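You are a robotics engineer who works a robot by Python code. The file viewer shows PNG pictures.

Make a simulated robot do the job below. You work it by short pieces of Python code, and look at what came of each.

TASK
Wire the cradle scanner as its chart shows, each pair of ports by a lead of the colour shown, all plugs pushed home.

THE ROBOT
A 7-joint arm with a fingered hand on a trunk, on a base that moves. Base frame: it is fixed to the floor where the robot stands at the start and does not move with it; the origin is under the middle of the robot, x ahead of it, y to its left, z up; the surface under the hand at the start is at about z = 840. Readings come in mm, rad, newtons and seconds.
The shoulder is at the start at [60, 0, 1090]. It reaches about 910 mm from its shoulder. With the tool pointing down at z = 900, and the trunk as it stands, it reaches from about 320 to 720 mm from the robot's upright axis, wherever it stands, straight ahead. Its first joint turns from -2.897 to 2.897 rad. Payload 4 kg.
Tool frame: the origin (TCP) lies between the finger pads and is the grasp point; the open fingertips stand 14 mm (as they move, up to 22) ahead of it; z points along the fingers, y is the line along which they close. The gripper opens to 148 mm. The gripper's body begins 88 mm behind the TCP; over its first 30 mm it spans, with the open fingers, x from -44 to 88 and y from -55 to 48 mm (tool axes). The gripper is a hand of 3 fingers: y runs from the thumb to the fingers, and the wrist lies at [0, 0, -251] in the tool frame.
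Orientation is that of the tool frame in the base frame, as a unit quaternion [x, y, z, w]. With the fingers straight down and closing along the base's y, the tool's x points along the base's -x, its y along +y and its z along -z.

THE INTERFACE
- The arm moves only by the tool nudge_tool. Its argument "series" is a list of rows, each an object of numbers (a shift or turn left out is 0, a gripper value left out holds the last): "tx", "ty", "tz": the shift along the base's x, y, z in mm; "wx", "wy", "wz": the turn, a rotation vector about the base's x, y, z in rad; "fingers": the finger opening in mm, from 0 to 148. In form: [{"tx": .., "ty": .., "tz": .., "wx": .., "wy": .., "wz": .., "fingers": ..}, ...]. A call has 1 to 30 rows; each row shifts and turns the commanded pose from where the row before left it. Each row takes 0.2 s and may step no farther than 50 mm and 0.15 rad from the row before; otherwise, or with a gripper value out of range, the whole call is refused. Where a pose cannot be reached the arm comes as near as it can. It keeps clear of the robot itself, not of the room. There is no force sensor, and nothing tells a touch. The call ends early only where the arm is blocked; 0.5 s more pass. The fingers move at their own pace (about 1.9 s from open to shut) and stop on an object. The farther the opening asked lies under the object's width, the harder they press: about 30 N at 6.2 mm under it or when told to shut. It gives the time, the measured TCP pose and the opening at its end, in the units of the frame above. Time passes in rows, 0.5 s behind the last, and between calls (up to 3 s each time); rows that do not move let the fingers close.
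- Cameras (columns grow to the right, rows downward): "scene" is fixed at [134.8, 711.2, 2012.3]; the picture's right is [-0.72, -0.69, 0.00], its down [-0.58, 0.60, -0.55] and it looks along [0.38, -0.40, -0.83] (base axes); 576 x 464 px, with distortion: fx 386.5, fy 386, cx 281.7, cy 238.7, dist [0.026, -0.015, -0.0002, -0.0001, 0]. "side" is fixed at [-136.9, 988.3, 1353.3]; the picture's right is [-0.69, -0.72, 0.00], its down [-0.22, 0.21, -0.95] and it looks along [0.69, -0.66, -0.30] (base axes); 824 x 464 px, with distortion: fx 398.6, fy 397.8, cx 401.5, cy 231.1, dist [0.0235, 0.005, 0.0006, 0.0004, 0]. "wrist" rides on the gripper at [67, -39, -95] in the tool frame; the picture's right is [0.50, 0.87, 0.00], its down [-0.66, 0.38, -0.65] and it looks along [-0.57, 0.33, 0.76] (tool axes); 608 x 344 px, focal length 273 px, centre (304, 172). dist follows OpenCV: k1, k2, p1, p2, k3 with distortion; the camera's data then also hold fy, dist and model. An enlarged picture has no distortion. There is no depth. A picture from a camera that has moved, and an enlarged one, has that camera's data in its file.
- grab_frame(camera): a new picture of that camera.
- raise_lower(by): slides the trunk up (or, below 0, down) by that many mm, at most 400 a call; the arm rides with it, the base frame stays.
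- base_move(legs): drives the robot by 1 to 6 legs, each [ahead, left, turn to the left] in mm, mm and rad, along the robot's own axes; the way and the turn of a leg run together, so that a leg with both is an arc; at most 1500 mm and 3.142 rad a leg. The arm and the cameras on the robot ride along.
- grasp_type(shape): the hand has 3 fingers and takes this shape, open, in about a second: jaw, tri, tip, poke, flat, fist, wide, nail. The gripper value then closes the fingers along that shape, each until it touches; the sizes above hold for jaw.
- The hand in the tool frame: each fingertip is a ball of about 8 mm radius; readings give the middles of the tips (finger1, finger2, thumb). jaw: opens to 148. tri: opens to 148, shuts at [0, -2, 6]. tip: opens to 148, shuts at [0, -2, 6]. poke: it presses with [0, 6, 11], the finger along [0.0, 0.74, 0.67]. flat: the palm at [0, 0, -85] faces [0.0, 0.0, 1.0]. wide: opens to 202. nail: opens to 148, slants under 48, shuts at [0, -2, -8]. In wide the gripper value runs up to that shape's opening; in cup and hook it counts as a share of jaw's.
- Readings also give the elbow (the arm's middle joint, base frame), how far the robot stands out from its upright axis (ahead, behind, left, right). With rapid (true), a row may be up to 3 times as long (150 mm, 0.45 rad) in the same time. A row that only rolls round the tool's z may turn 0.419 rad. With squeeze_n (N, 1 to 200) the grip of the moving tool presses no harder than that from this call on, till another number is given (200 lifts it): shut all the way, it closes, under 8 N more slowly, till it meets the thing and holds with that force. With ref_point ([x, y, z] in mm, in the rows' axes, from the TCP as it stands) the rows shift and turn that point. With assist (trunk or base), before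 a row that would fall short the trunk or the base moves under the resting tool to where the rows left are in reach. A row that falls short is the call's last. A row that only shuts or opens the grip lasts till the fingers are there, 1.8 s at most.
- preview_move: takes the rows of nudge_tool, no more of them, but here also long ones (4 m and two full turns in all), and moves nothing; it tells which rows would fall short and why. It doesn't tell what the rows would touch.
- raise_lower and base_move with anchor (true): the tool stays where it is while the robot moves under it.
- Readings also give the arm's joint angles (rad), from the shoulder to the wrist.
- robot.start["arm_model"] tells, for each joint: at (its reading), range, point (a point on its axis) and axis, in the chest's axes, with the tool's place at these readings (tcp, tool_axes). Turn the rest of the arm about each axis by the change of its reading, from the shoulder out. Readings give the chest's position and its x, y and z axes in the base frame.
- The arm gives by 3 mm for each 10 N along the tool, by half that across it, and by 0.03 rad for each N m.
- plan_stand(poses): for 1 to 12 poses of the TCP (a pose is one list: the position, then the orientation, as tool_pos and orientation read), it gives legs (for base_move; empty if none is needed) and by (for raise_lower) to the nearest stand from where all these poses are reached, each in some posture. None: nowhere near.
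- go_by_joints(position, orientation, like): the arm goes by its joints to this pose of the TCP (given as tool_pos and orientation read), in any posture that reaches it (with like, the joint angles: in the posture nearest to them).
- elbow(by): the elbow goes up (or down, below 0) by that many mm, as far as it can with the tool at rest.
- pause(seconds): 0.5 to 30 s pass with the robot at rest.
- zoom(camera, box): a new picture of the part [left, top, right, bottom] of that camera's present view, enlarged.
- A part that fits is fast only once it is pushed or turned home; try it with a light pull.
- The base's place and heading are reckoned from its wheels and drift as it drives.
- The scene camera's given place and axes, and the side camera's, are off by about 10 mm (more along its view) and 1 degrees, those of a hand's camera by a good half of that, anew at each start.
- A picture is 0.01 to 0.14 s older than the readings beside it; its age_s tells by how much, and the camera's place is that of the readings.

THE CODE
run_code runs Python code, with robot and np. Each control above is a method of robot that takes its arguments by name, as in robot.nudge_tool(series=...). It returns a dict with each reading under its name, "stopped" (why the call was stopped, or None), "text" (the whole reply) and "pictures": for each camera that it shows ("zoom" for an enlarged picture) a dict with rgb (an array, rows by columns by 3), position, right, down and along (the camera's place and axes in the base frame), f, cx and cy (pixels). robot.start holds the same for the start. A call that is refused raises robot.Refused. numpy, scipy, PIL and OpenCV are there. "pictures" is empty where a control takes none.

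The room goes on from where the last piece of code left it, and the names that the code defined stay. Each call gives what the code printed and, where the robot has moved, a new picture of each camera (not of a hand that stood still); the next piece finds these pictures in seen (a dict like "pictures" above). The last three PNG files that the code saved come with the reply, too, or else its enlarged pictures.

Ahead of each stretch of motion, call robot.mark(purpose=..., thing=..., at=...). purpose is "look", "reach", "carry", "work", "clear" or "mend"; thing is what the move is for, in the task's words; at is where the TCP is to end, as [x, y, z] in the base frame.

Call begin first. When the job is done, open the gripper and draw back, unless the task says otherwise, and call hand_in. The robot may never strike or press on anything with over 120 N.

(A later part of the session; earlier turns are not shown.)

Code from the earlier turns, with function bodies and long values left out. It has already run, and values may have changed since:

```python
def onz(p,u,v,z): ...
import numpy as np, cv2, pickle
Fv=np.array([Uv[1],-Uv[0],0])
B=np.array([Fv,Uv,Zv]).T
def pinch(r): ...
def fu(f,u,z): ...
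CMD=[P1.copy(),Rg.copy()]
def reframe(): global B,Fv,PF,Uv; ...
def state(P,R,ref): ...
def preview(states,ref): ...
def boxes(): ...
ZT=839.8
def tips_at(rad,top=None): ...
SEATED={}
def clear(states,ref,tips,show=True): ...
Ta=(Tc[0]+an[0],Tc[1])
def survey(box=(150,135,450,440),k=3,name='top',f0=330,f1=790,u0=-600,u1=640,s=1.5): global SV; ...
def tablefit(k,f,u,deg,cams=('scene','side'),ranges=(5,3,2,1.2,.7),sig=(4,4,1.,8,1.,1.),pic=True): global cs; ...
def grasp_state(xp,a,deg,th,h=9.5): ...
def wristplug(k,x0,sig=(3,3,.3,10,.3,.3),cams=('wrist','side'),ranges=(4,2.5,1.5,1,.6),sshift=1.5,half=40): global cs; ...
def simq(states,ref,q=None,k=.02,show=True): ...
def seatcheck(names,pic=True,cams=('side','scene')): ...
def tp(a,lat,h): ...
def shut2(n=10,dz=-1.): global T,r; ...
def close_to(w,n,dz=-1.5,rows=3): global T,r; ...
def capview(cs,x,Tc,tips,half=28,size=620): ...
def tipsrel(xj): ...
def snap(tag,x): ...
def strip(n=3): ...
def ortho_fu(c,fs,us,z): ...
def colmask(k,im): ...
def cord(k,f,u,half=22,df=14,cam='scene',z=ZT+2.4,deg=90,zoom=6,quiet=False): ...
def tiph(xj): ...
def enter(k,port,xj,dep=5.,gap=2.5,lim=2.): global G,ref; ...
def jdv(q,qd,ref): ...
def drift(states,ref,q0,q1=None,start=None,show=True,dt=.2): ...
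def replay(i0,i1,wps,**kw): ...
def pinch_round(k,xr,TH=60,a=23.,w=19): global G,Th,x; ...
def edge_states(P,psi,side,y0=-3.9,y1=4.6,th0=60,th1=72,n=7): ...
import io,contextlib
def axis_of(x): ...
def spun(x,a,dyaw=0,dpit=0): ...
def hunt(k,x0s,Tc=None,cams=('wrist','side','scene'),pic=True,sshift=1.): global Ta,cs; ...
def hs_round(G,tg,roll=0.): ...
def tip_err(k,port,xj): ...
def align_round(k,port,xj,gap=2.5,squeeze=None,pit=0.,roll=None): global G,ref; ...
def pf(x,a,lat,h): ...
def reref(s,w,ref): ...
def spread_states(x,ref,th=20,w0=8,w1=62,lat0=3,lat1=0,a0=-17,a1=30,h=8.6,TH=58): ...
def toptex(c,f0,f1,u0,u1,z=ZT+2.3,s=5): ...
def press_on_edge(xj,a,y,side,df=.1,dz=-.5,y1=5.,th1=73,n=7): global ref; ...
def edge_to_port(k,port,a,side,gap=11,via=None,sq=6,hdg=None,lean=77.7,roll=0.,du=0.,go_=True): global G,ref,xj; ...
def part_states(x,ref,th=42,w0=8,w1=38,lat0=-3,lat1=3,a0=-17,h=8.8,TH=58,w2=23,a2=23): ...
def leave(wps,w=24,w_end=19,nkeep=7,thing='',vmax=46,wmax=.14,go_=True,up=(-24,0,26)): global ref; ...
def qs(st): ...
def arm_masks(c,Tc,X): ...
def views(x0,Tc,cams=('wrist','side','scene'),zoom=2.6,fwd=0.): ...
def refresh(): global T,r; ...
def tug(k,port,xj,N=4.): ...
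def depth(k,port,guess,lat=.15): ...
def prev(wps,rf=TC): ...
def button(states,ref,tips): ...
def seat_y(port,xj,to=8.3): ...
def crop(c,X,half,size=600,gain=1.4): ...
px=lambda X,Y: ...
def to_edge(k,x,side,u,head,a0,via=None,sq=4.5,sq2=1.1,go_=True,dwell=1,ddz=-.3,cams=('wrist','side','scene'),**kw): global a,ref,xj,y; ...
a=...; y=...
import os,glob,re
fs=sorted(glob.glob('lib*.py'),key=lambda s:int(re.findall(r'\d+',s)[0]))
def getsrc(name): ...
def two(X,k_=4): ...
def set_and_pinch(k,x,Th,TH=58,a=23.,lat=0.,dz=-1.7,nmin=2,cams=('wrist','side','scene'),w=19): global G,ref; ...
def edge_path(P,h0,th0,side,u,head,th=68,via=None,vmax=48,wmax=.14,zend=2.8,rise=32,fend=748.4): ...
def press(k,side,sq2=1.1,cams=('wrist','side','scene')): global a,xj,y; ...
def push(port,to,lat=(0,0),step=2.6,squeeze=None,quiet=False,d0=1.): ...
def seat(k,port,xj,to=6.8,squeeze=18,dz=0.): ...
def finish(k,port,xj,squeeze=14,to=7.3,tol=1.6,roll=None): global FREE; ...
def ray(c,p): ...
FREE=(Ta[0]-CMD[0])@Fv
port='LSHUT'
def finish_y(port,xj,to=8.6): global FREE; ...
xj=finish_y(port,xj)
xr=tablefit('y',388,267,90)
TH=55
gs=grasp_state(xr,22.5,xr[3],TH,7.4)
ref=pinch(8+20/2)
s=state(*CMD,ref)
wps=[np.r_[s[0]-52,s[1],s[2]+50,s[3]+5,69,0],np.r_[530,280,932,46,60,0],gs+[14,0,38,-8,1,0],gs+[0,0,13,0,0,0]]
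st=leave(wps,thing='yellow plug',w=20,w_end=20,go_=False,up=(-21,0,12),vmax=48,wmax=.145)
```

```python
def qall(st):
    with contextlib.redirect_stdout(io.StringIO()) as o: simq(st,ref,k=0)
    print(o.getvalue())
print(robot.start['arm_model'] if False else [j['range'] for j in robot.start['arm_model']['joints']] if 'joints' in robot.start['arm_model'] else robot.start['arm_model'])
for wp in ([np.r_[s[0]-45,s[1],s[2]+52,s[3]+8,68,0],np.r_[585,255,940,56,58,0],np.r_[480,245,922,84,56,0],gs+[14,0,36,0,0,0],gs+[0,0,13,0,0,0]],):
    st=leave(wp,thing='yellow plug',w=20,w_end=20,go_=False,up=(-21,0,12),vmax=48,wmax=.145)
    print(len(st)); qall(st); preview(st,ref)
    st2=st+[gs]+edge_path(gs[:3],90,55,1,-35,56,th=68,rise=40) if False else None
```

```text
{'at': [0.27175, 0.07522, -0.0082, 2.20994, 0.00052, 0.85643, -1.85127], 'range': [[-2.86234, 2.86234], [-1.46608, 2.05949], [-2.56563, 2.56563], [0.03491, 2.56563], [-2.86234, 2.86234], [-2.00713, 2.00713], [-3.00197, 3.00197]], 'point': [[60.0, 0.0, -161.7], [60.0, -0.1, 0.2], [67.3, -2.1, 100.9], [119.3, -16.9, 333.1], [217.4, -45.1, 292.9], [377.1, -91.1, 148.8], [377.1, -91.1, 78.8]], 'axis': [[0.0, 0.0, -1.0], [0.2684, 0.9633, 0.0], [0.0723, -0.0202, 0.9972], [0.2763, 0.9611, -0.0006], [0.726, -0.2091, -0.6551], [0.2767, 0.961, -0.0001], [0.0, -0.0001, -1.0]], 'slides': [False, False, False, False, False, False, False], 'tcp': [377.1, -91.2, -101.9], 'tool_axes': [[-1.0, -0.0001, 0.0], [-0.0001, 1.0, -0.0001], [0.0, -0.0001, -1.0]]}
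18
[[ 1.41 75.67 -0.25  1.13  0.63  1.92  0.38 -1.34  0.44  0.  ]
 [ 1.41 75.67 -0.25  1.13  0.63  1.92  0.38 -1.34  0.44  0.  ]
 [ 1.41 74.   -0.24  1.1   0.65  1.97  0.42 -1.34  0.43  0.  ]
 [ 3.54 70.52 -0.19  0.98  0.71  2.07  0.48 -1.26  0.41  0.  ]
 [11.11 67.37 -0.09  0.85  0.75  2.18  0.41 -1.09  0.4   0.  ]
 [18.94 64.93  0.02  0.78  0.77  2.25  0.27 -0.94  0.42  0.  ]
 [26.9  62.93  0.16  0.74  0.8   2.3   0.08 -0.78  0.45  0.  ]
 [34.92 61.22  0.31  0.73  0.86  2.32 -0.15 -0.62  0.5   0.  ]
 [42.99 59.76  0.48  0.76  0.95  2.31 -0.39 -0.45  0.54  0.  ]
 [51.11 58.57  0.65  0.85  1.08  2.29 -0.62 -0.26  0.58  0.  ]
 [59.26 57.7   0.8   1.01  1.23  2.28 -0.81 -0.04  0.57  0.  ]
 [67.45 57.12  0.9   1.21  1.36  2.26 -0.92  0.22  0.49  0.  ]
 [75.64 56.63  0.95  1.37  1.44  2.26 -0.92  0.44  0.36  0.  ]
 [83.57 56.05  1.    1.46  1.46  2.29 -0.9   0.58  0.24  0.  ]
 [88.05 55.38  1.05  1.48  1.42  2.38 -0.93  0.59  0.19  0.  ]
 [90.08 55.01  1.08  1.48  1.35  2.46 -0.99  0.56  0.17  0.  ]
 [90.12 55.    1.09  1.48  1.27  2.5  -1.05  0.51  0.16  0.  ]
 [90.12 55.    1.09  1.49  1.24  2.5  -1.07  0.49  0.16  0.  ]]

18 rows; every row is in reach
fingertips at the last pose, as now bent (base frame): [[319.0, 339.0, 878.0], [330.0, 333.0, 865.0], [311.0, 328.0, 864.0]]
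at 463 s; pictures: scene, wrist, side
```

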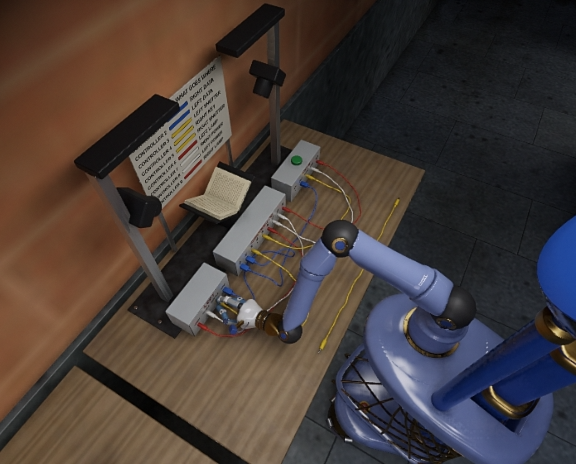

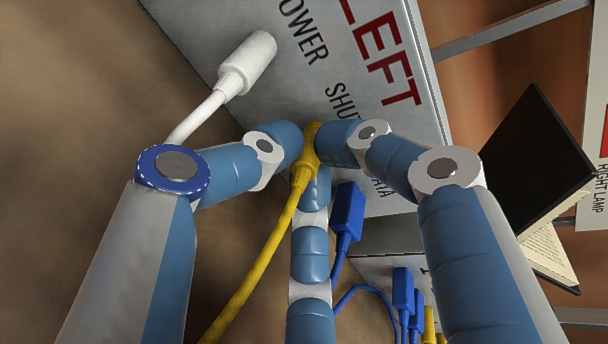

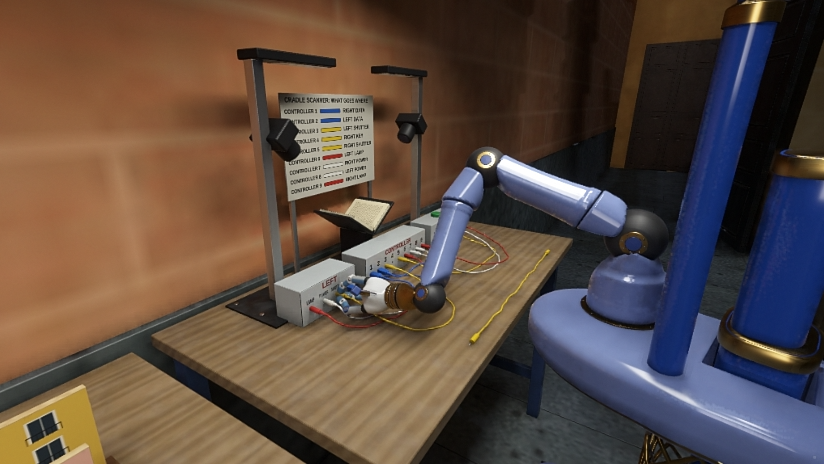

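```python
def lin(W,vmax=45,wmax=8):
    out=[]
    for a_,b_ in zip(W,W[1:]):
        n_=int(np.ceil(max(np.linalg.norm(b_[:3]-a_[:3])/vmax,np.linalg.norm(b_[3:]-a_[3:])/wmax,1)))
        out+=[a_+(b_-a_)*(i+1)/n_ for i in range(n_)]
    return out
A=lambda *v:np.array(v,float)
seqB=[s,A(673,295,922,-3,70,0),A(540,-60,945,-45,62,0),A(400,-380,885,-85,56,0),A(388,-396,847,-90,55,0),A(430,-375,885,-85,60,0),A(749,-230,943,-57,69,14),A(748,-230,935,-57,73,30),A(706,-228,951,-37,77,5),A(702,-232,872,0,75,0),A(727,-232,872,0,75,0),A(675,-222,922,8,68,0),A(560,0,940,60,59,0),A(440,200,905,88,56,0),A(388,245,847,90,55,0),A(432,211,887,85,60,0),A(749,-35,943,56,68,-14),A(748,-35,934,56,73,-30),A(706,-10,951,37,77,-5),A(700,46,925,5,76,0),A(702,46,872,0,75,0)]
with contextlib.redirect_stdout(io.StringIO()) as o: simq(lin(seqB),ref,k=0)
L=o.getvalue().splitlines(); print('\n'.join(L[::2]))
print()
seqA=st+lin([st[-1],A(388,245,847,90,55,0),A(432,211,887,85,60,0),A(749,-35,943,56,68,-14),A(748,-35,934,56,73,-30),A(706,-10,951,37,77,-5),A(700,46,925,5,76,0),A(702,46,872,0,75,0)])
with contextlib.redirect_stdout(io.StringIO()) as o: simq(seqA,ref,k=0)
L=o.getvalue().splitlines(); print('\n'.join(L[17::1]))
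```

```text
[[ -0.79  72.83  -0.23   1.03   0.7    2.03   0.51  -1.35   0.42   0.  ]
 [ -7.67  69.11  -0.16   0.89   0.78   2.19   0.71  -1.39   0.43   0.  ]
 [-17.    67.33  -0.04   0.81   0.8    2.33   0.81  -1.43   0.52   0.  ]
 [-26.33  65.56   0.1    0.73   0.81   2.44   0.88  -1.42   0.59   0.  ]
 [-35.67  63.78   0.25   0.63   0.8    2.52   0.93  -1.36   0.64   0.  ]
 [-45.    62.     0.43   0.54   0.76   2.56   0.93  -1.25   0.65   0.  ]
 [-55.    60.5    0.57   0.55   0.67   2.56   0.88  -1.2    0.69   0.  ]
 [-65.    59.     0.7    0.58   0.57   2.5    0.84  -1.13   0.69   0.  ]
 [-75.    57.5    0.81   0.63   0.48   2.37   0.83  -1.04   0.65   0.  ]
 [-85.    56.     0.89   0.7    0.4    2.19   0.89  -0.94   0.58   0.  ]
 [-87.5   57.5    0.85   0.79   0.38   2.12   0.92  -1.02   0.6    0.  ]
 [-81.5   61.12   0.76   0.77   0.43   2.12   0.91  -1.08   0.6    0.  ]
 [-74.5   63.38   0.67   0.8    0.49   2.04   0.9   -1.1    0.6    0.  ]
 [-67.5   65.62   0.57   0.84   0.53   1.93   0.87  -1.1    0.57   0.  ]
 [-60.5   67.88   0.48   0.91   0.56   1.77   0.82  -1.07   0.53   0.  ]
 [-57.    70.33   0.46   0.97   0.59   1.7    0.72  -1.07   0.64   0.  ]
 [-57.    73.     0.5    1.02   0.61   1.74   0.58  -1.15   0.88   0.  ]
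 [-49.    74.6    0.53   0.94   0.56   1.85   0.48  -1.09   0.8    0.  ]
 [-41.    76.2    0.55   0.87   0.5    1.94   0.33  -1.06   0.73   0.  ]
 [-29.6   76.6    0.63   0.88   0.46   1.99   0.02  -1.     0.76   0.  ]
 [-14.8   75.8    0.77   0.97   0.44   1.91  -0.46  -0.89   0.89   0.  ]
 [  0.    75.     0.87   1.09   0.45   1.74  -0.99  -0.79   1.1    0.  ]
 [  4.    71.5    0.89   1.01   0.47   1.74  -1.16  -0.69   1.27   0.  ]
 [ 15.43  66.71   0.95   0.87   0.47   1.83  -1.55  -0.7    1.55   0.  ]
 [ 30.29  64.14   0.93   0.8    0.44   1.88  -1.83  -0.82   1.68   0.  ]
 [ 45.14  61.57   0.87   0.74   0.42   1.92  -2.04  -0.92   1.73   0.  ]
 [ 60.    59.     0.8    0.68   0.43   1.97  -2.2   -1.     1.75   0.  ]
 [ 69.33  58.     0.76   0.65   0.47   2.12  -2.23  -0.95   1.66   0.  ]
 [ 78.67  57.     0.69   0.63   0.53   2.24  -2.24  -0.88   1.59   0.  ]
 [ 88.    56.     0.59   0.64   0.6    2.34  -2.22  -0.78   1.53   0.  ]
 [ 90.    55.     0.59   0.86   0.67   2.49  -2.04  -0.48   1.23   0.  ]
 [ 85.    60.     0.65   0.76   0.63   2.39  -2.13  -0.71   1.39   0.  ]
 [ 79.2   61.6    0.68   0.77   0.58   2.23  -2.16  -0.81   1.45   0.  ]
 [ 73.4   63.2    0.7    0.81   0.56   2.04  -2.17  -0.88   1.52   0.  ]
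 [ 67.6   64.8    0.69   0.88   0.54   1.84  -2.16  -0.92   1.59   0.  ]
 [ 61.8   66.4    0.67   0.96   0.52   1.61  -2.15  -0.95   1.66   0.  ]
 [ 56.    68.     0.62   1.06   0.49   1.35  -2.15  -0.98   1.76   0.  ]
 [ 56.    71.33   0.69   1.1    0.57   1.41  -2.1   -0.93   1.47   0.  ]
 [ 51.25  74.     0.76   1.09   0.63   1.54  -2.    -0.86   1.37   0.  ]
 [ 41.75  76.     0.85   1.03   0.7    1.75  -1.8   -0.74   1.39   0.  ]
 [ 30.6   76.8    0.94   1.04   0.83   1.97  -1.37  -0.6    1.09   0.  ]
 [ 17.8   76.4    0.84   0.99   0.81   2.16  -0.71  -0.75   0.62   0.  ]
 [  5.    76.     0.65   0.98   0.78   2.26  -0.25  -1.03   0.44   0.  ]
 [  0.    75.     0.56   1.13   0.72   2.2   -0.19  -1.17   0.38   0.  ]]

 [90.12 55.    1.09  1.49  1.24  2.5  -1.07  0.49  0.16  0.  ]
 [90.   55.    1.08  1.5   1.2   2.49 -1.1   0.47  0.15  0.  ]
 [87.5  57.5   1.16  1.56  1.28  2.44 -1.    0.56  0.08  0.  ]
 [85.   60.    1.22  1.6   1.34  2.39 -0.92  0.63  0.03  0.  ]
 [82.1  60.8   1.24  1.63  1.38  2.31 -0.89  0.68 -0.02  0.  ]
 [79.2  61.6   1.25  1.66  1.42  2.23 -0.86  0.72 -0.06  0.  ]
 [76.3  62.4   1.25  1.68  1.45  2.14 -0.84  0.75 -0.1   0.  ]
 [73.4  63.2   1.24  1.7   1.48  2.04 -0.82  0.78 -0.13  0.  ]
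 [70.5  64.    1.22  1.71  1.51  1.94 -0.81  0.8  -0.16  0.  ]
 [67.6  64.8   1.19  1.73  1.55  1.84 -0.8   0.81 -0.2   0.  ]
 [64.7  65.6   1.15  1.74  1.58  1.73 -0.79  0.83 -0.23  0.  ]
 [61.8  66.4   1.1   1.75  1.61  1.61 -0.78  0.84 -0.27  0.  ]
 [58.9  67.2   1.05  1.76  1.64  1.49 -0.77  0.86 -0.31  0.  ]
 [56.   68.    0.98  1.76  1.68  1.35 -0.76  0.87 -0.36  0.  ]
 [56.   69.67  1.01  1.8   1.7   1.38 -0.79  0.84 -0.45  0.  ]
 [56.   71.33  1.02  1.85  1.72  1.41 -0.81  0.82 -0.55  0.  ]
 [56.   73.    1.03  1.91  1.74  1.42 -0.83  0.81 -0.65  0.  ]
 [51.25 74.    1.09  1.88  1.68  1.54 -0.84  0.7  -0.47  0.  ]
 [46.5  75.    1.15  1.84  1.62  1.65 -0.85  0.58 -0.3   0.  ]
 [41.75 76.    1.2   1.79  1.55  1.75 -0.85  0.45 -0.13  0.  ]
 [37.   77.    1.24  1.72  1.48  1.85 -0.85  0.3   0.03  0.  ]
 [30.6  76.8   1.22  1.55  1.33  1.97 -0.87 -0.    0.2   0.  ]
 [24.2  76.6   1.12  1.33  1.16  2.07 -0.75 -0.33  0.28  0.  ]
 [17.8  76.4   1.02  1.21  1.05  2.16 -0.56 -0.58  0.25  0.  ]
 [11.4  76.2   0.92  1.17  1.    2.22 -0.37 -0.79  0.2   0.  ]
 [ 5.   76.    0.82  1.17  0.99  2.26 -0.21 -0.98  0.16  0.  ]
 [ 2.5  75.5   0.77  1.23  0.94  2.24 -0.2  -1.06  0.14  0.  ]
 [ 0.   75.    0.73  1.3   0.9   2.2  -0.2  -1.13  0.13  0.  ]]
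at 463 s; pictures: none, as the robot has not moved
```

```python
k='y'; xr=tablefit('y',388,-418,-90); xr[2]=ZT+5.8; xr[4:]=0; print(xr)
TH=55
gs=grasp_state(xr,22.3,xr[3],TH,7.4); print(gs)
ref=pinch(8+20/2); s=state(*CMD,ref); print(s)
wps=[np.r_[s[0]-48,s[1]-10,s[2]+62,s[3]-4,70,0],np.r_[590,-40,960,-44,62,0],gs+[20,26,40,6,1,0],gs+[0,0,13,0,0,0]]
st=leave(wps,thing='yellow plug',w=20,w_end=20,go_=False,up=(-21,0,12),vmax=48,wmax=.145)
print(len(st)); print(np.array(st)); qs(st); clear(st[2:],ref,tips_at(20)); preview(st,ref)
```

```text
Traceback (most recent call last):
  File "code309", line 1, in <module>
    k='y'; xr=tablefit('y',388,-418,-90); xr[2]=ZT+5.8; xr[4:]=0; print(xr)
              ~~~~~~~~^^^^^^^^^^^^^^^^^^
  File "code43", line 8, in tablefit
    x_=fitplug(k,cs,x0,sig,ranges=ranges[:3])[0]
       ~~~~~~~^^^^^^^^^^^^^^^^^^^^^^^^^^^^^^^
numpy.exceptions.AxisError: axis 1 is out of bounds for array of dimension 1
at 463 s; pictures: 1665_zoom.png, 1666_zoom.png
```

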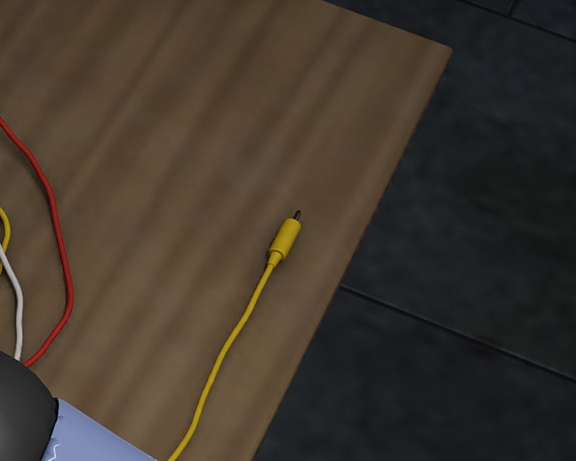

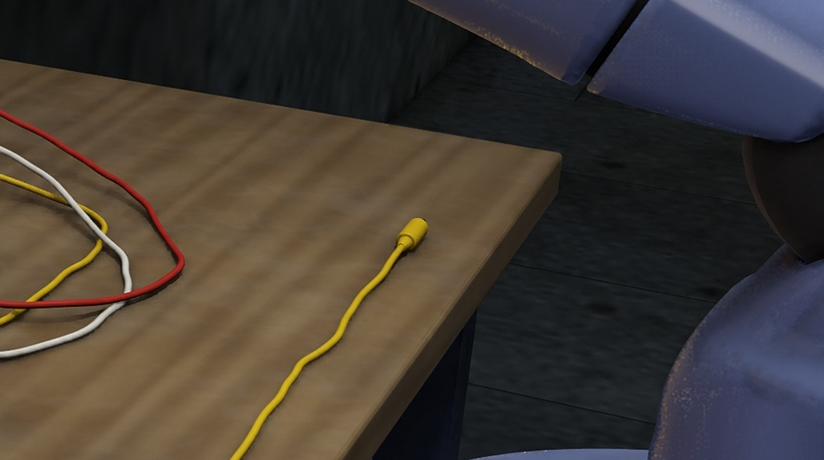

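```python
import types
names=set()
def allnames(co):
    s_=set(co.co_names)
    for c_ in co.co_consts:
        if isinstance(c_,types.CodeType): s_|=allnames(c_)
    return s_
for n_,v_ in list(globals().items()):
    if isinstance(v_,types.FunctionType):
        u_=allnames(v_.__code__)&{'lin','A','L','o','two','ray','qall','wp','S','res','tt','mins','via','seqA','seqB','c1','c2','fs','getsrc','sidep','scp','d','p','q','t','X','j','i','o2','d2'}
        if u_: print(n_,u_)
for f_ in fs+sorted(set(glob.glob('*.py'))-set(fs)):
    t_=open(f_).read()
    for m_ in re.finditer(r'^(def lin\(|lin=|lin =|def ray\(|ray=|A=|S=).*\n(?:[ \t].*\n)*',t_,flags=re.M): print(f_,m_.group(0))
```

```text
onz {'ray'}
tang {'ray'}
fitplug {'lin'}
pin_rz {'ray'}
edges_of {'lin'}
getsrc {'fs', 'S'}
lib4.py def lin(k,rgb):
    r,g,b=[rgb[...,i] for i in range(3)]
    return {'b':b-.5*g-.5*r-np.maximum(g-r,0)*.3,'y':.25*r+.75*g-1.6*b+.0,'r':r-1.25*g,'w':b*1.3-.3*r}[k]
at 463 s; pictures: none, as the robot has not moved
```

```python
import gc
lin_states=lin; ray_mine=ray
print([(f_.__name__,f_.__code__.co_filename) for f_ in gc.get_objects() if isinstance(f_,types.FunctionType) and f_.__name__ in('lin','ray')])
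t_=open('lib4.py').read(); m_=re.search(r'^def lin\(.*\n(?:[ \t].*\n)*',t_,flags=re.M); exec(m_.group(0))
for n_,v_ in list(globals().items()):
    if isinstance(v_,types.FunctionType):
        u_=allnames(v_.__code__)&{'onz','tang','pin_rz'}
        if u_: print(n_,u_)
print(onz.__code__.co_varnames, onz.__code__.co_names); print(os.listdir('.')[:5], [f for f in os.listdir('.') if not f.endswith('.png') and not f.startswith('lib')])
seatcheck(['C1','C3','C7','C9'],pic=False)
```

```text
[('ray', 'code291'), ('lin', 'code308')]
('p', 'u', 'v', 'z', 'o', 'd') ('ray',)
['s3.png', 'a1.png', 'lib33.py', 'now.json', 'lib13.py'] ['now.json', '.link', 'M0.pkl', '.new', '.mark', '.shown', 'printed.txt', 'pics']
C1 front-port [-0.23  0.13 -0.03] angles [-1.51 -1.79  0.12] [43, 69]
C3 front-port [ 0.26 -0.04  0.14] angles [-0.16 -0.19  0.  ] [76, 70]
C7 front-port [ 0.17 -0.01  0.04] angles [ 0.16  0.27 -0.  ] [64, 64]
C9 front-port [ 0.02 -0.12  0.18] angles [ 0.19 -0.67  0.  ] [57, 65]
at 463 s; pictures: 1672_zoom.png, 1673_zoom.png, 1674_zoom.png
```

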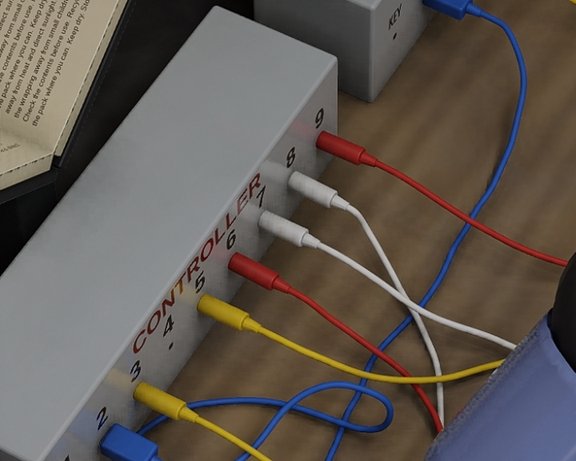

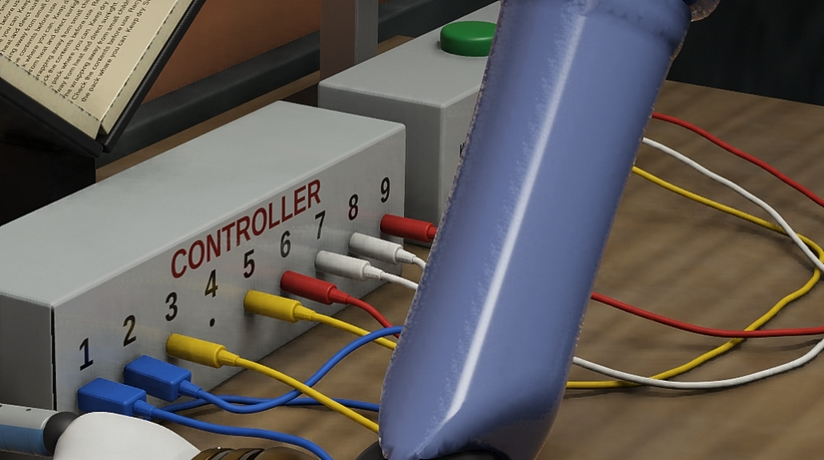

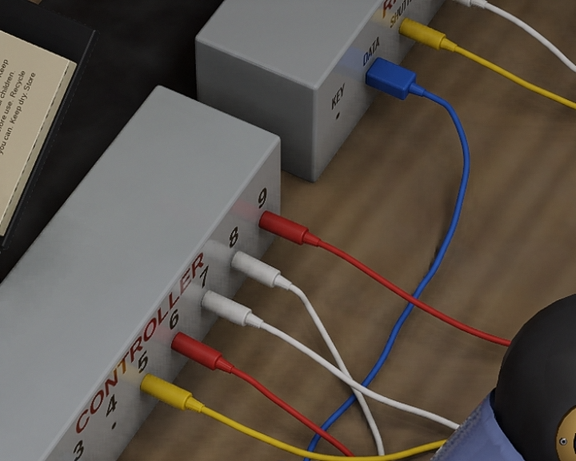

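```python
k='y'; xr=tablefit('y',388,-418,-90); xr[2]=ZT+5.8; xr[4:]=0; print(xr)
TH=55
gs=grasp_state(xr,22.3,xr[3],TH,7.4); print(gs)
ref=pinch(8+20/2); s=state(*CMD,ref); print(s)
wps=[np.r_[s[0]-48,s[1]-10,s[2]+62,s[3]-4,70,0],np.r_[590,-40,960,-44,62,0],gs+[20,26,40,6,1,0],gs+[0,0,13,0,0,0]]
st=leave(wps,thing='yellow plug',w=20,w_end=20,go_=False,up=(-21,0,12),vmax=48,wmax=.145)
print(len(st)); print(np.array(st)); qs(st); clear(st[2:],ref,tips_at(20)); preview(st,ref)
```

```text
fit [ 387.48 -412.51  844.88  -90.1    -0.34   -0.03] sd [0.14 0.51 0.35 0.43 0.71 1.  ] handshift [0. 0. 0.] {} [65, 41] rms 0.19 ports []
[ 387.48 -412.51  845.6   -90.1     0.      0.  ]
[ 387.52 -390.21  847.2   -90.1    55.      0.  ]
[725.02 303.   870.53   1.41  75.67   0.  ]
23
[[ 725.02  303.    870.53    1.41   75.67    0.  ]
 [ 725.02  303.    870.53    1.41   75.67    0.  ]
 [ 712.97  303.    875.9     1.41   73.86    0.  ]
 [ 693.52  301.42  899.95    0.71   71.55    0.  ]
 [ 671.5   287.59  935.75   -3.95   69.46    0.  ]
 [ 654.71  245.38  945.03  -10.38   67.7     0.  ]
 [ 644.13  200.38  950.06  -16.02   66.56    0.  ]
 [ 635.11  154.93  953.55  -21.38   65.6     0.  ]
 [ 626.43  109.39  956.12  -26.62   64.74    0.  ]
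 [ 617.36   63.92  958.01  -31.81   63.93    0.  ]
 [ 607.18   18.7   959.3   -37.01   63.12    0.  ]
 [ 594.77  -25.96  959.95  -42.28   62.28    0.  ]
 [ 578.49  -69.31  959.21  -47.55   61.42    0.  ]
 [ 559.4  -111.37  955.76  -52.45   60.65    0.  ]
 [ 538.58 -152.37  950.25  -57.09   59.95    0.  ]
 [ 516.56 -192.45  943.06  -61.61   59.29    0.  ]
 [ 493.65 -231.72  934.37  -66.09   58.65    0.  ]
 [ 470.06 -270.19  924.13  -70.64   58.01    0.  ]
 [ 445.95 -307.78  912.1   -75.39   57.32    0.  ]
 [ 421.52 -344.21  897.54  -80.62   56.54    0.  ]
 [ 401.47 -372.55  881.12  -85.8    55.72    0.  ]
 [ 390.91 -386.21  865.84  -89.01   55.19    0.  ]
 [ 387.52 -390.21  860.2   -90.1    55.      0.  ]]
[[  1.41  75.67  -0.25   1.13   0.63   1.92   0.38  -1.34   0.44   0.  ]
 [  0.71  71.55  -0.22   1.     0.71   2.05   0.52  -1.32   0.41   0.  ]
 [-16.02  66.56  -0.06   0.77   0.83   2.26   0.88  -1.36   0.44   0.  ]
 [-31.81  63.93   0.17   0.63   0.82   2.37   0.99  -1.29   0.5    0.  ]
 [-47.55  61.42   0.41   0.54   0.75   2.41   1.03  -1.17   0.53   0.  ]
 [-61.61  59.29   0.63   0.52   0.63   2.42   0.97  -1.08   0.57   0.  ]
 [-75.39  57.32   0.81   0.6    0.49   2.33   0.89  -1.     0.59   0.  ]
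 [-89.01  55.19   0.89   0.76   0.39   2.14   0.94  -0.97   0.58   0.  ]
 [-90.1   55.     0.89   0.78   0.38   2.13   0.95  -0.97   0.59   0.  ]]
clearance {'LDATA': (10.2, 'dist1', 0), 'LPOWER': (15.9, 'tip2', 0), 'LSHUT': (5.0, 'tip1', 0), 'table': (11.6, 'tip1', 20)}
23 rows; every row is in reach
fingertips at the last pose, as now bent (base frame): [[473.0, -297.0, 878.0], [462.0, -292.0, 865.0], [481.0, -287.0, 864.0]]
at 463 s; pictures: scene, wrist, side, o.png
```

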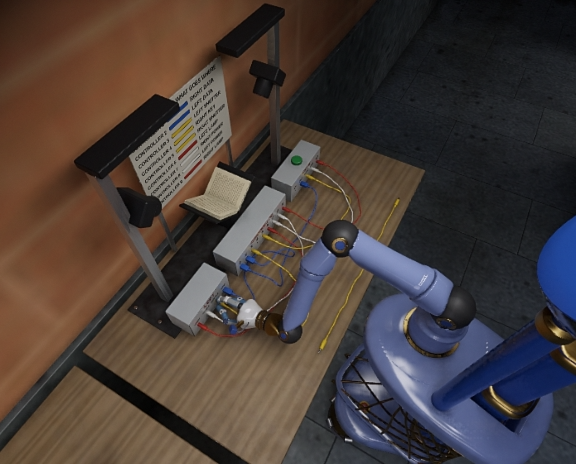

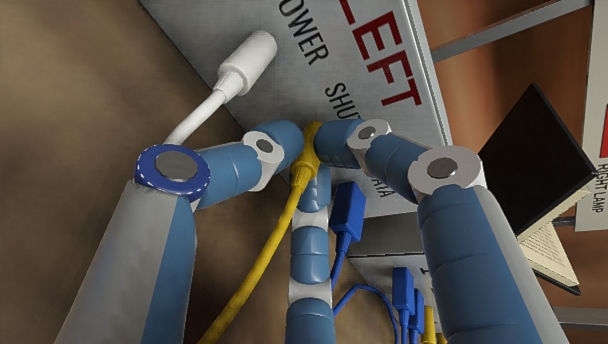

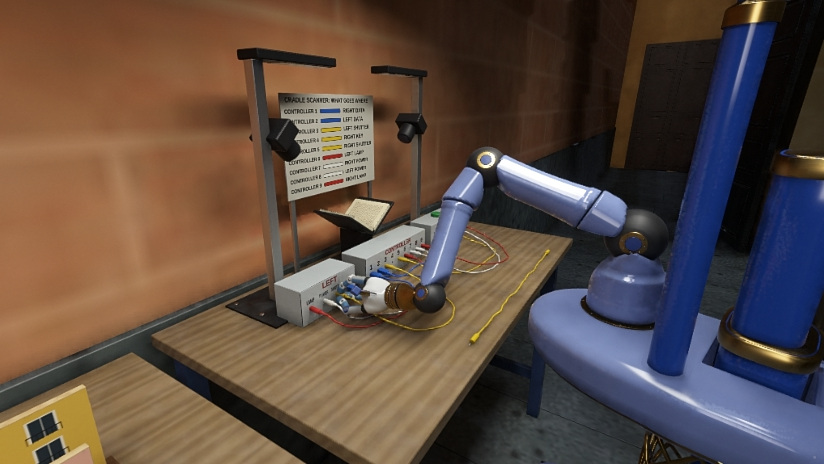

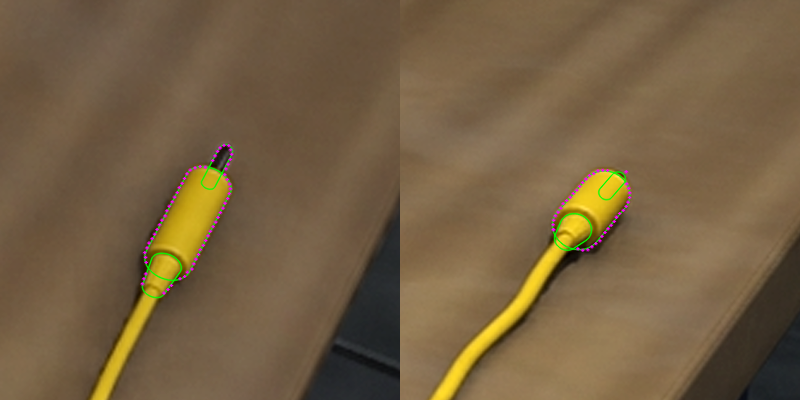

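```python
st=leave(wps,thing='yellow plug',w=20,w_end=20,up=(-21,0,12),vmax=48,wmax=.145)
x,Th=wristplug(k,xr,sig=(1,1,.2,3,.3,.01),cams=('wrist','side','scene')); print(x, B.T@(Th[0]-CMD[0])); os.replace('o.png','o1.png')
seatcheck(['LLAMP','LPOWER','LSHUT','LDATA'])
```

```text
t 468.9 cmd [ 387.52 -390.21  860.2   -90.1    55.      0.  ] meas-cmd [ 1.83 -0.81 -0.01  0.2   0.1   0.01] w 18.9 tips [[14.9, 8.9, 5.6], [-16.1, 9.1, 5.6], [-0.1, -18.2, 6.7]] q [ 0.88  0.78  0.37  2.13  0.95 -0.97  0.59] trunk 65.0
fit [ 387.21 -412.13  845.51  -89.88   -0.06   -0.  ] sd [0.21 0.7  0.18 0.23 0.27 0.01] handshift [ 0.97  0.97 -0.02] {} [122, 33, 0] rms 0.31 ports []
hand-cmd [ 1.89  0.57 -0.03] tips in plug frame [[-7.8, 2.0, 36.5], [-23.0, -13.7, 14.5], [-22.0, 18.0, 14.1]]
[ 387.21 -412.13  845.51  -89.88   -0.06   -0.  ] [ 1.89  0.57 -0.03]
LLAMP front-port [ 0.1  -0.01 -0.12] angles [-0.51  1.68 -0.  ] [87, 79]
LPOWER front-port [-0.25  0.08 -0.01] angles [-1.23  1.76  0.  ] [76, 76]
LSHUT front-port [0.17 0.13 0.11] angles [-1.04 -0.19 -0.  ] [84, 77]
LDATA front-port [-0.28 -0.42  0.  ] angles [1.3  1.51 0.51] [86, 80]
at 469 s; pictures: scene, wrist, side, o1.png, seat.png
```

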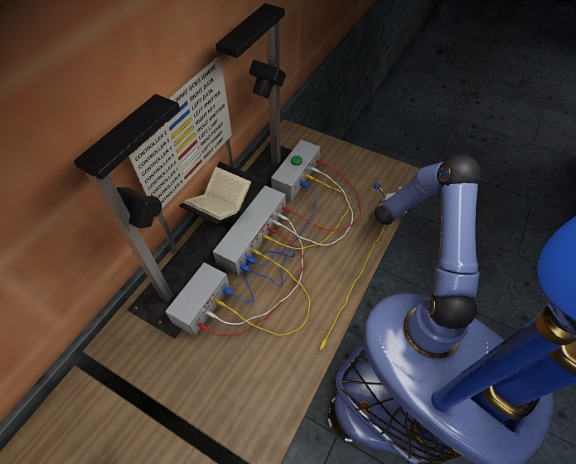

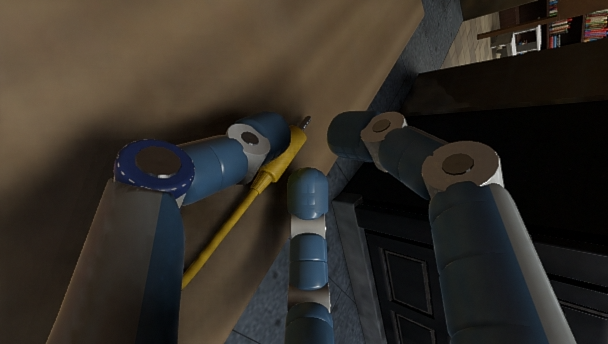

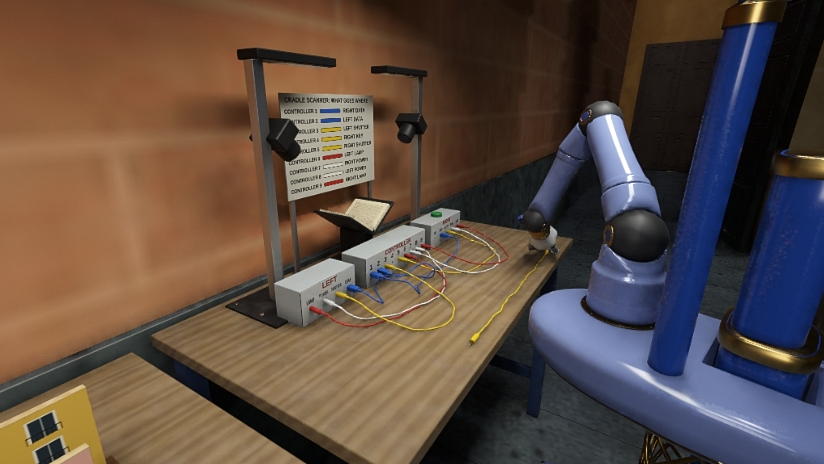

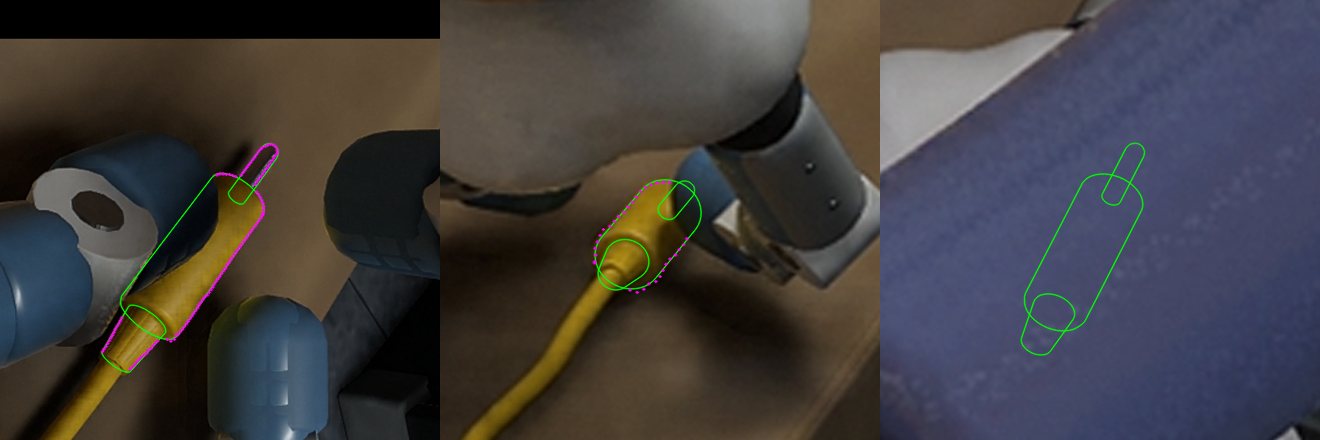

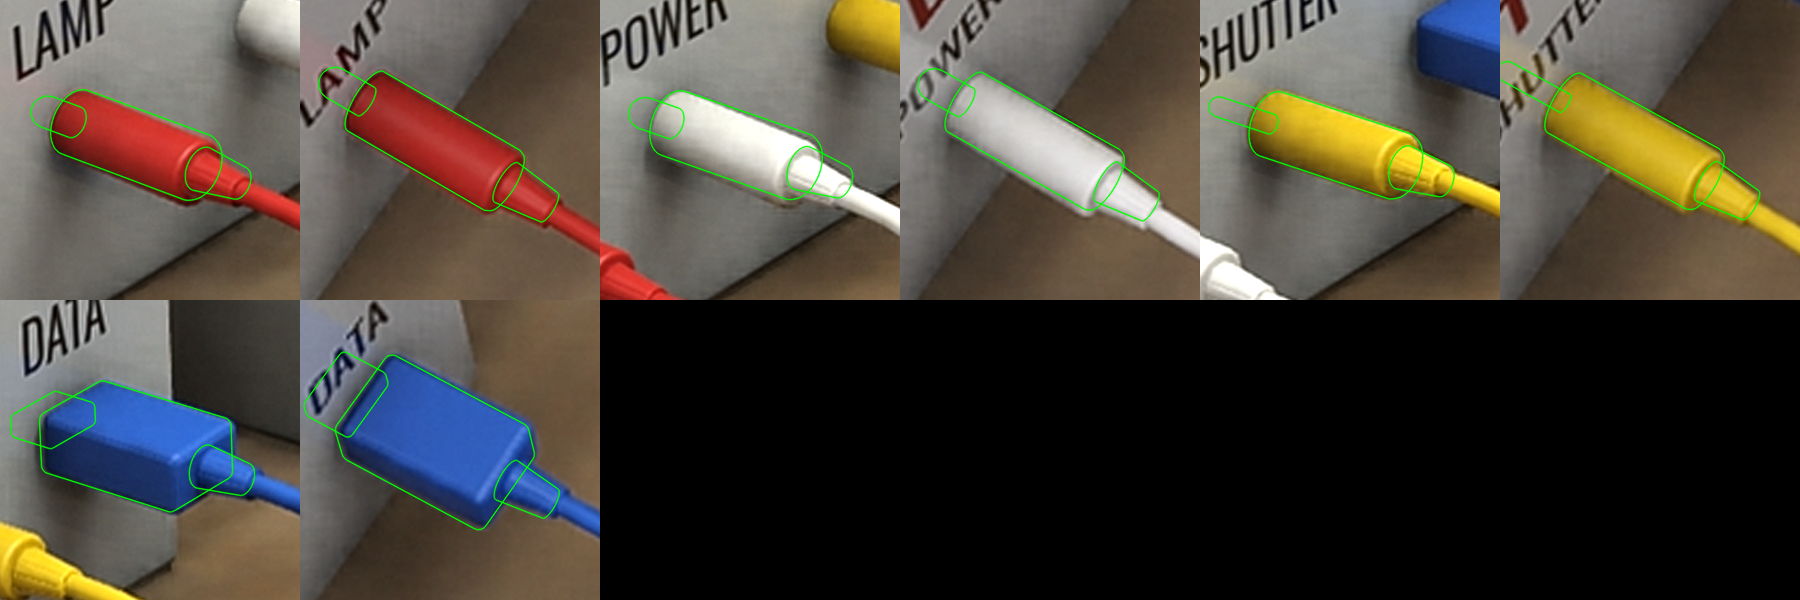

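```python
x=set_and_pinch(k,x,Th,TH=55,a=22.5,lat=-1.0,dz=-2,nmin=3,w=20,cams=('wrist','side')); print(x)
for u_ in (-226,-236):
    st=to_edge(k,x,-1,u_,-57,22,go_=False,th=69,rise=42)
    button(st+[np.r_[748.6,u_-1.8,934.5,-57,73,30]],ref,tips_at(10))
print(np.array(st)); qs(st); clear(st[2:],ref,tips_at(10)); print(getsrc('button')); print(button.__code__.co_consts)
```

```text
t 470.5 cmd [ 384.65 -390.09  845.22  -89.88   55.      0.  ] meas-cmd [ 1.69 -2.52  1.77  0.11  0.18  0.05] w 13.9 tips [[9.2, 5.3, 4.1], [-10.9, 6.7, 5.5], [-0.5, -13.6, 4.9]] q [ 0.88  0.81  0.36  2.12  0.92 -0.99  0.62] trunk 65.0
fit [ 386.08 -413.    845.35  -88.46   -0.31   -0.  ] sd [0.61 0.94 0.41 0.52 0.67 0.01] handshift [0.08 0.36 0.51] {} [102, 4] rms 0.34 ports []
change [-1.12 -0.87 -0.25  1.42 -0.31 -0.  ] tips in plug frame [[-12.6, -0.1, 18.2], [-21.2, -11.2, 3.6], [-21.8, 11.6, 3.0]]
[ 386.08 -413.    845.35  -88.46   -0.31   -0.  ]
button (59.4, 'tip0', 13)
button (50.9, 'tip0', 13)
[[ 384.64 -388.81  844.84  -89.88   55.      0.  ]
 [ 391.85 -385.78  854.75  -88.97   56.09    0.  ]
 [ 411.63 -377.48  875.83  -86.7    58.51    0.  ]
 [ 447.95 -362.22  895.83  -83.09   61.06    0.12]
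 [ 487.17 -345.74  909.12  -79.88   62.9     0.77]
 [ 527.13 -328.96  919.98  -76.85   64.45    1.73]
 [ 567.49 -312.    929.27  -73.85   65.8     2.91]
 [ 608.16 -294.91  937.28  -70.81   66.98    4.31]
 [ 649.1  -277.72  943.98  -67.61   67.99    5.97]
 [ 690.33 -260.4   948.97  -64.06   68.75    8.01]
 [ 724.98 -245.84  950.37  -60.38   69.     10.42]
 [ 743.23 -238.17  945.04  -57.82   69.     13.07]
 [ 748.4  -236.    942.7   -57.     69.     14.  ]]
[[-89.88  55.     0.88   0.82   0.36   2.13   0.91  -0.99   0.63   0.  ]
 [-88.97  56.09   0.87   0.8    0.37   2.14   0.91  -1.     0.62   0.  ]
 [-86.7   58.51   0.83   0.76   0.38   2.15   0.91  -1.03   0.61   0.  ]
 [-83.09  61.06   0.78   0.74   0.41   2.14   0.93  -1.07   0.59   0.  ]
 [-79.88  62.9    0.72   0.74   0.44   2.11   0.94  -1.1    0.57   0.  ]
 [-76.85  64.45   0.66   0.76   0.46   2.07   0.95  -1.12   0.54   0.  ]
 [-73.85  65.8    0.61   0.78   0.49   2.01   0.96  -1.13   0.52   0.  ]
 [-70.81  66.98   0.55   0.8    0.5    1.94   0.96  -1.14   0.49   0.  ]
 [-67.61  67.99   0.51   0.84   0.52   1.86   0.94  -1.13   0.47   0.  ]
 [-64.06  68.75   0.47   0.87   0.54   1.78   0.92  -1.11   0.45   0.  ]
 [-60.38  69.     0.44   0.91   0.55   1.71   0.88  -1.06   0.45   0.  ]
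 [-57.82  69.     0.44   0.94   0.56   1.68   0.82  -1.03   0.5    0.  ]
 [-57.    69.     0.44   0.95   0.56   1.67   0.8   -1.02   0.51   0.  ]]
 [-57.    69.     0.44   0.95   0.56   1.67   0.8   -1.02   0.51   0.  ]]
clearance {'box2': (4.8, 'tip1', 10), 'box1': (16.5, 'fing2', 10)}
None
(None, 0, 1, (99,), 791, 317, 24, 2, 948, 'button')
at 471 s; pictures: scene, wrist, side, o.png
```

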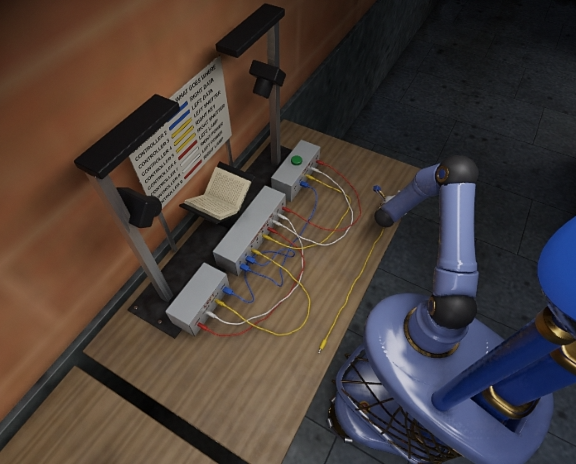

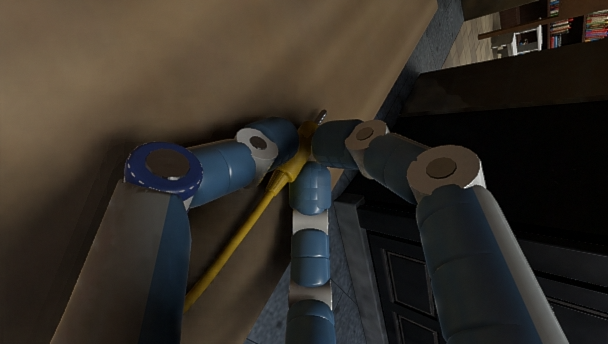

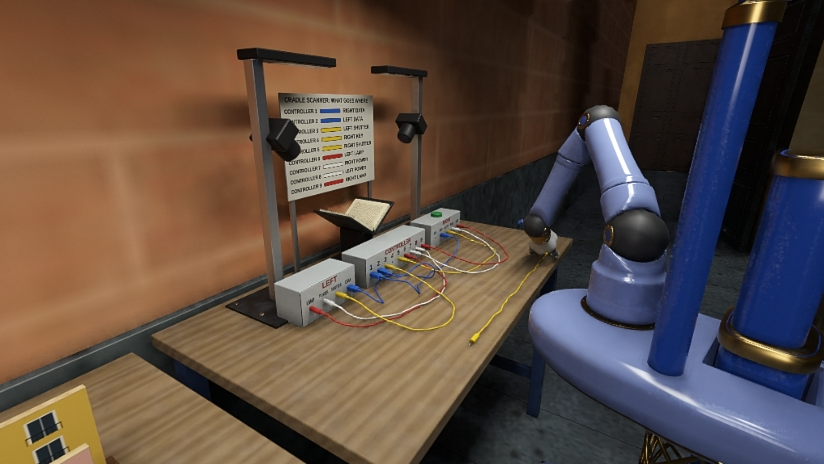

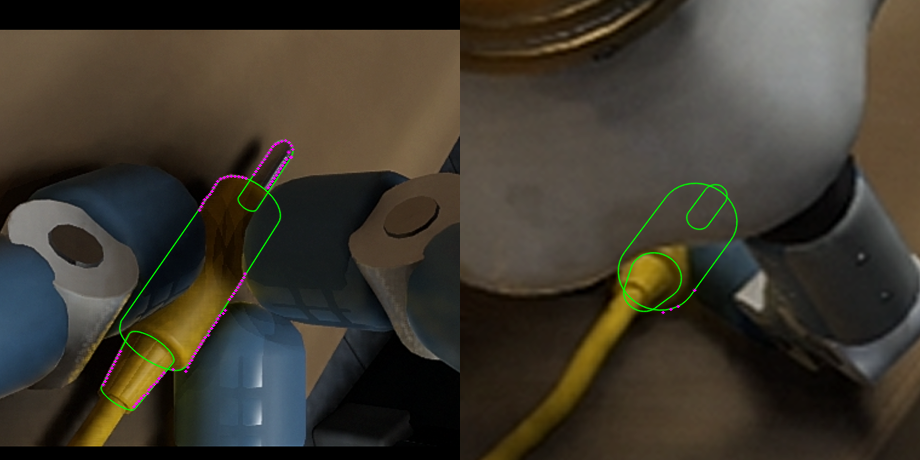

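```python
ok=to_edge(k,x,-1,-232,-57,21.5,th=69,rise=48); print(ok,xj,a,y)
```

```text
t 473.7 cmd [ 748.4 -232.   942.7  -57.    69.    14. ] meas-cmd [ 1.91 -0.57  0.5   0.06 -0.09 -0.14] w 11.5 tips [[8.1, 5.2, 4.8], [-11.3, 5.7, 5.7], [-0.1, -14.2, 5.8]] q [ 0.43  0.94  0.56  1.66  0.81 -1.02  0.51] trunk 65.0
fit [ 762.71 -252.59  946.06  -60.99   12.61    0.  ] sd [0.66 1.01 1.07 0.99 2.57 0.01] handshift [ 0.73  0.46 -0.01] {} [71, 0, 6] rms 0.26 ports []
tips in plug frame [[-13.4, -5.0, 17.7], [-21.9, -11.4, 1.4], [-22.3, 10.8, 6.8]] a 22.1 y -4.0 hand-cmd [2.09 0.06 0.35]
P [ 752.27 -233.75  941.24]
Pt [ 748.11 -233.75  939.4 ] raw end [ 747.13 -231.64  935.59  -57.     73.     30.  ]
t 475.6 cmd [ 747.6  -233.44  935.2   -57.     73.     30.  ] meas-cmd [ 1.   -0.48  1.41 -0.02 -0.2  -0.14] w 12.0 tips [[10.9, 6.1, 5.7], [-10.0, 8.0, 6.6], [-0.1, -14.2, 5.8]] q [ 0.49  1.01  0.6   1.72  0.59 -1.12  0.88] trunk 65.0
fit [ 759.5  -254.13  942.79  -58.28    9.98   -0.  ] sd [0.45 0.76 0.86 0.39 1.43 0.01] handshift [ 0.88  0.75 -0.26] {} [87, 0, 20] rms 0.21 ports []
tips in plug frame [[-15.1, -6.4, 11.7], [-22.7, -8.7, -7.8], [-22.9, 13.3, 2.6]] a 22.8 y 3.3 hand-cmd [1.6  0.4  0.74]
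True [ 759.5  -254.13  942.79  -58.28    9.98    0.  ] 22.809786582707595 3.318314902606038
at 476 s; pictures: scene, wrist, side, o1.png, o.png
```

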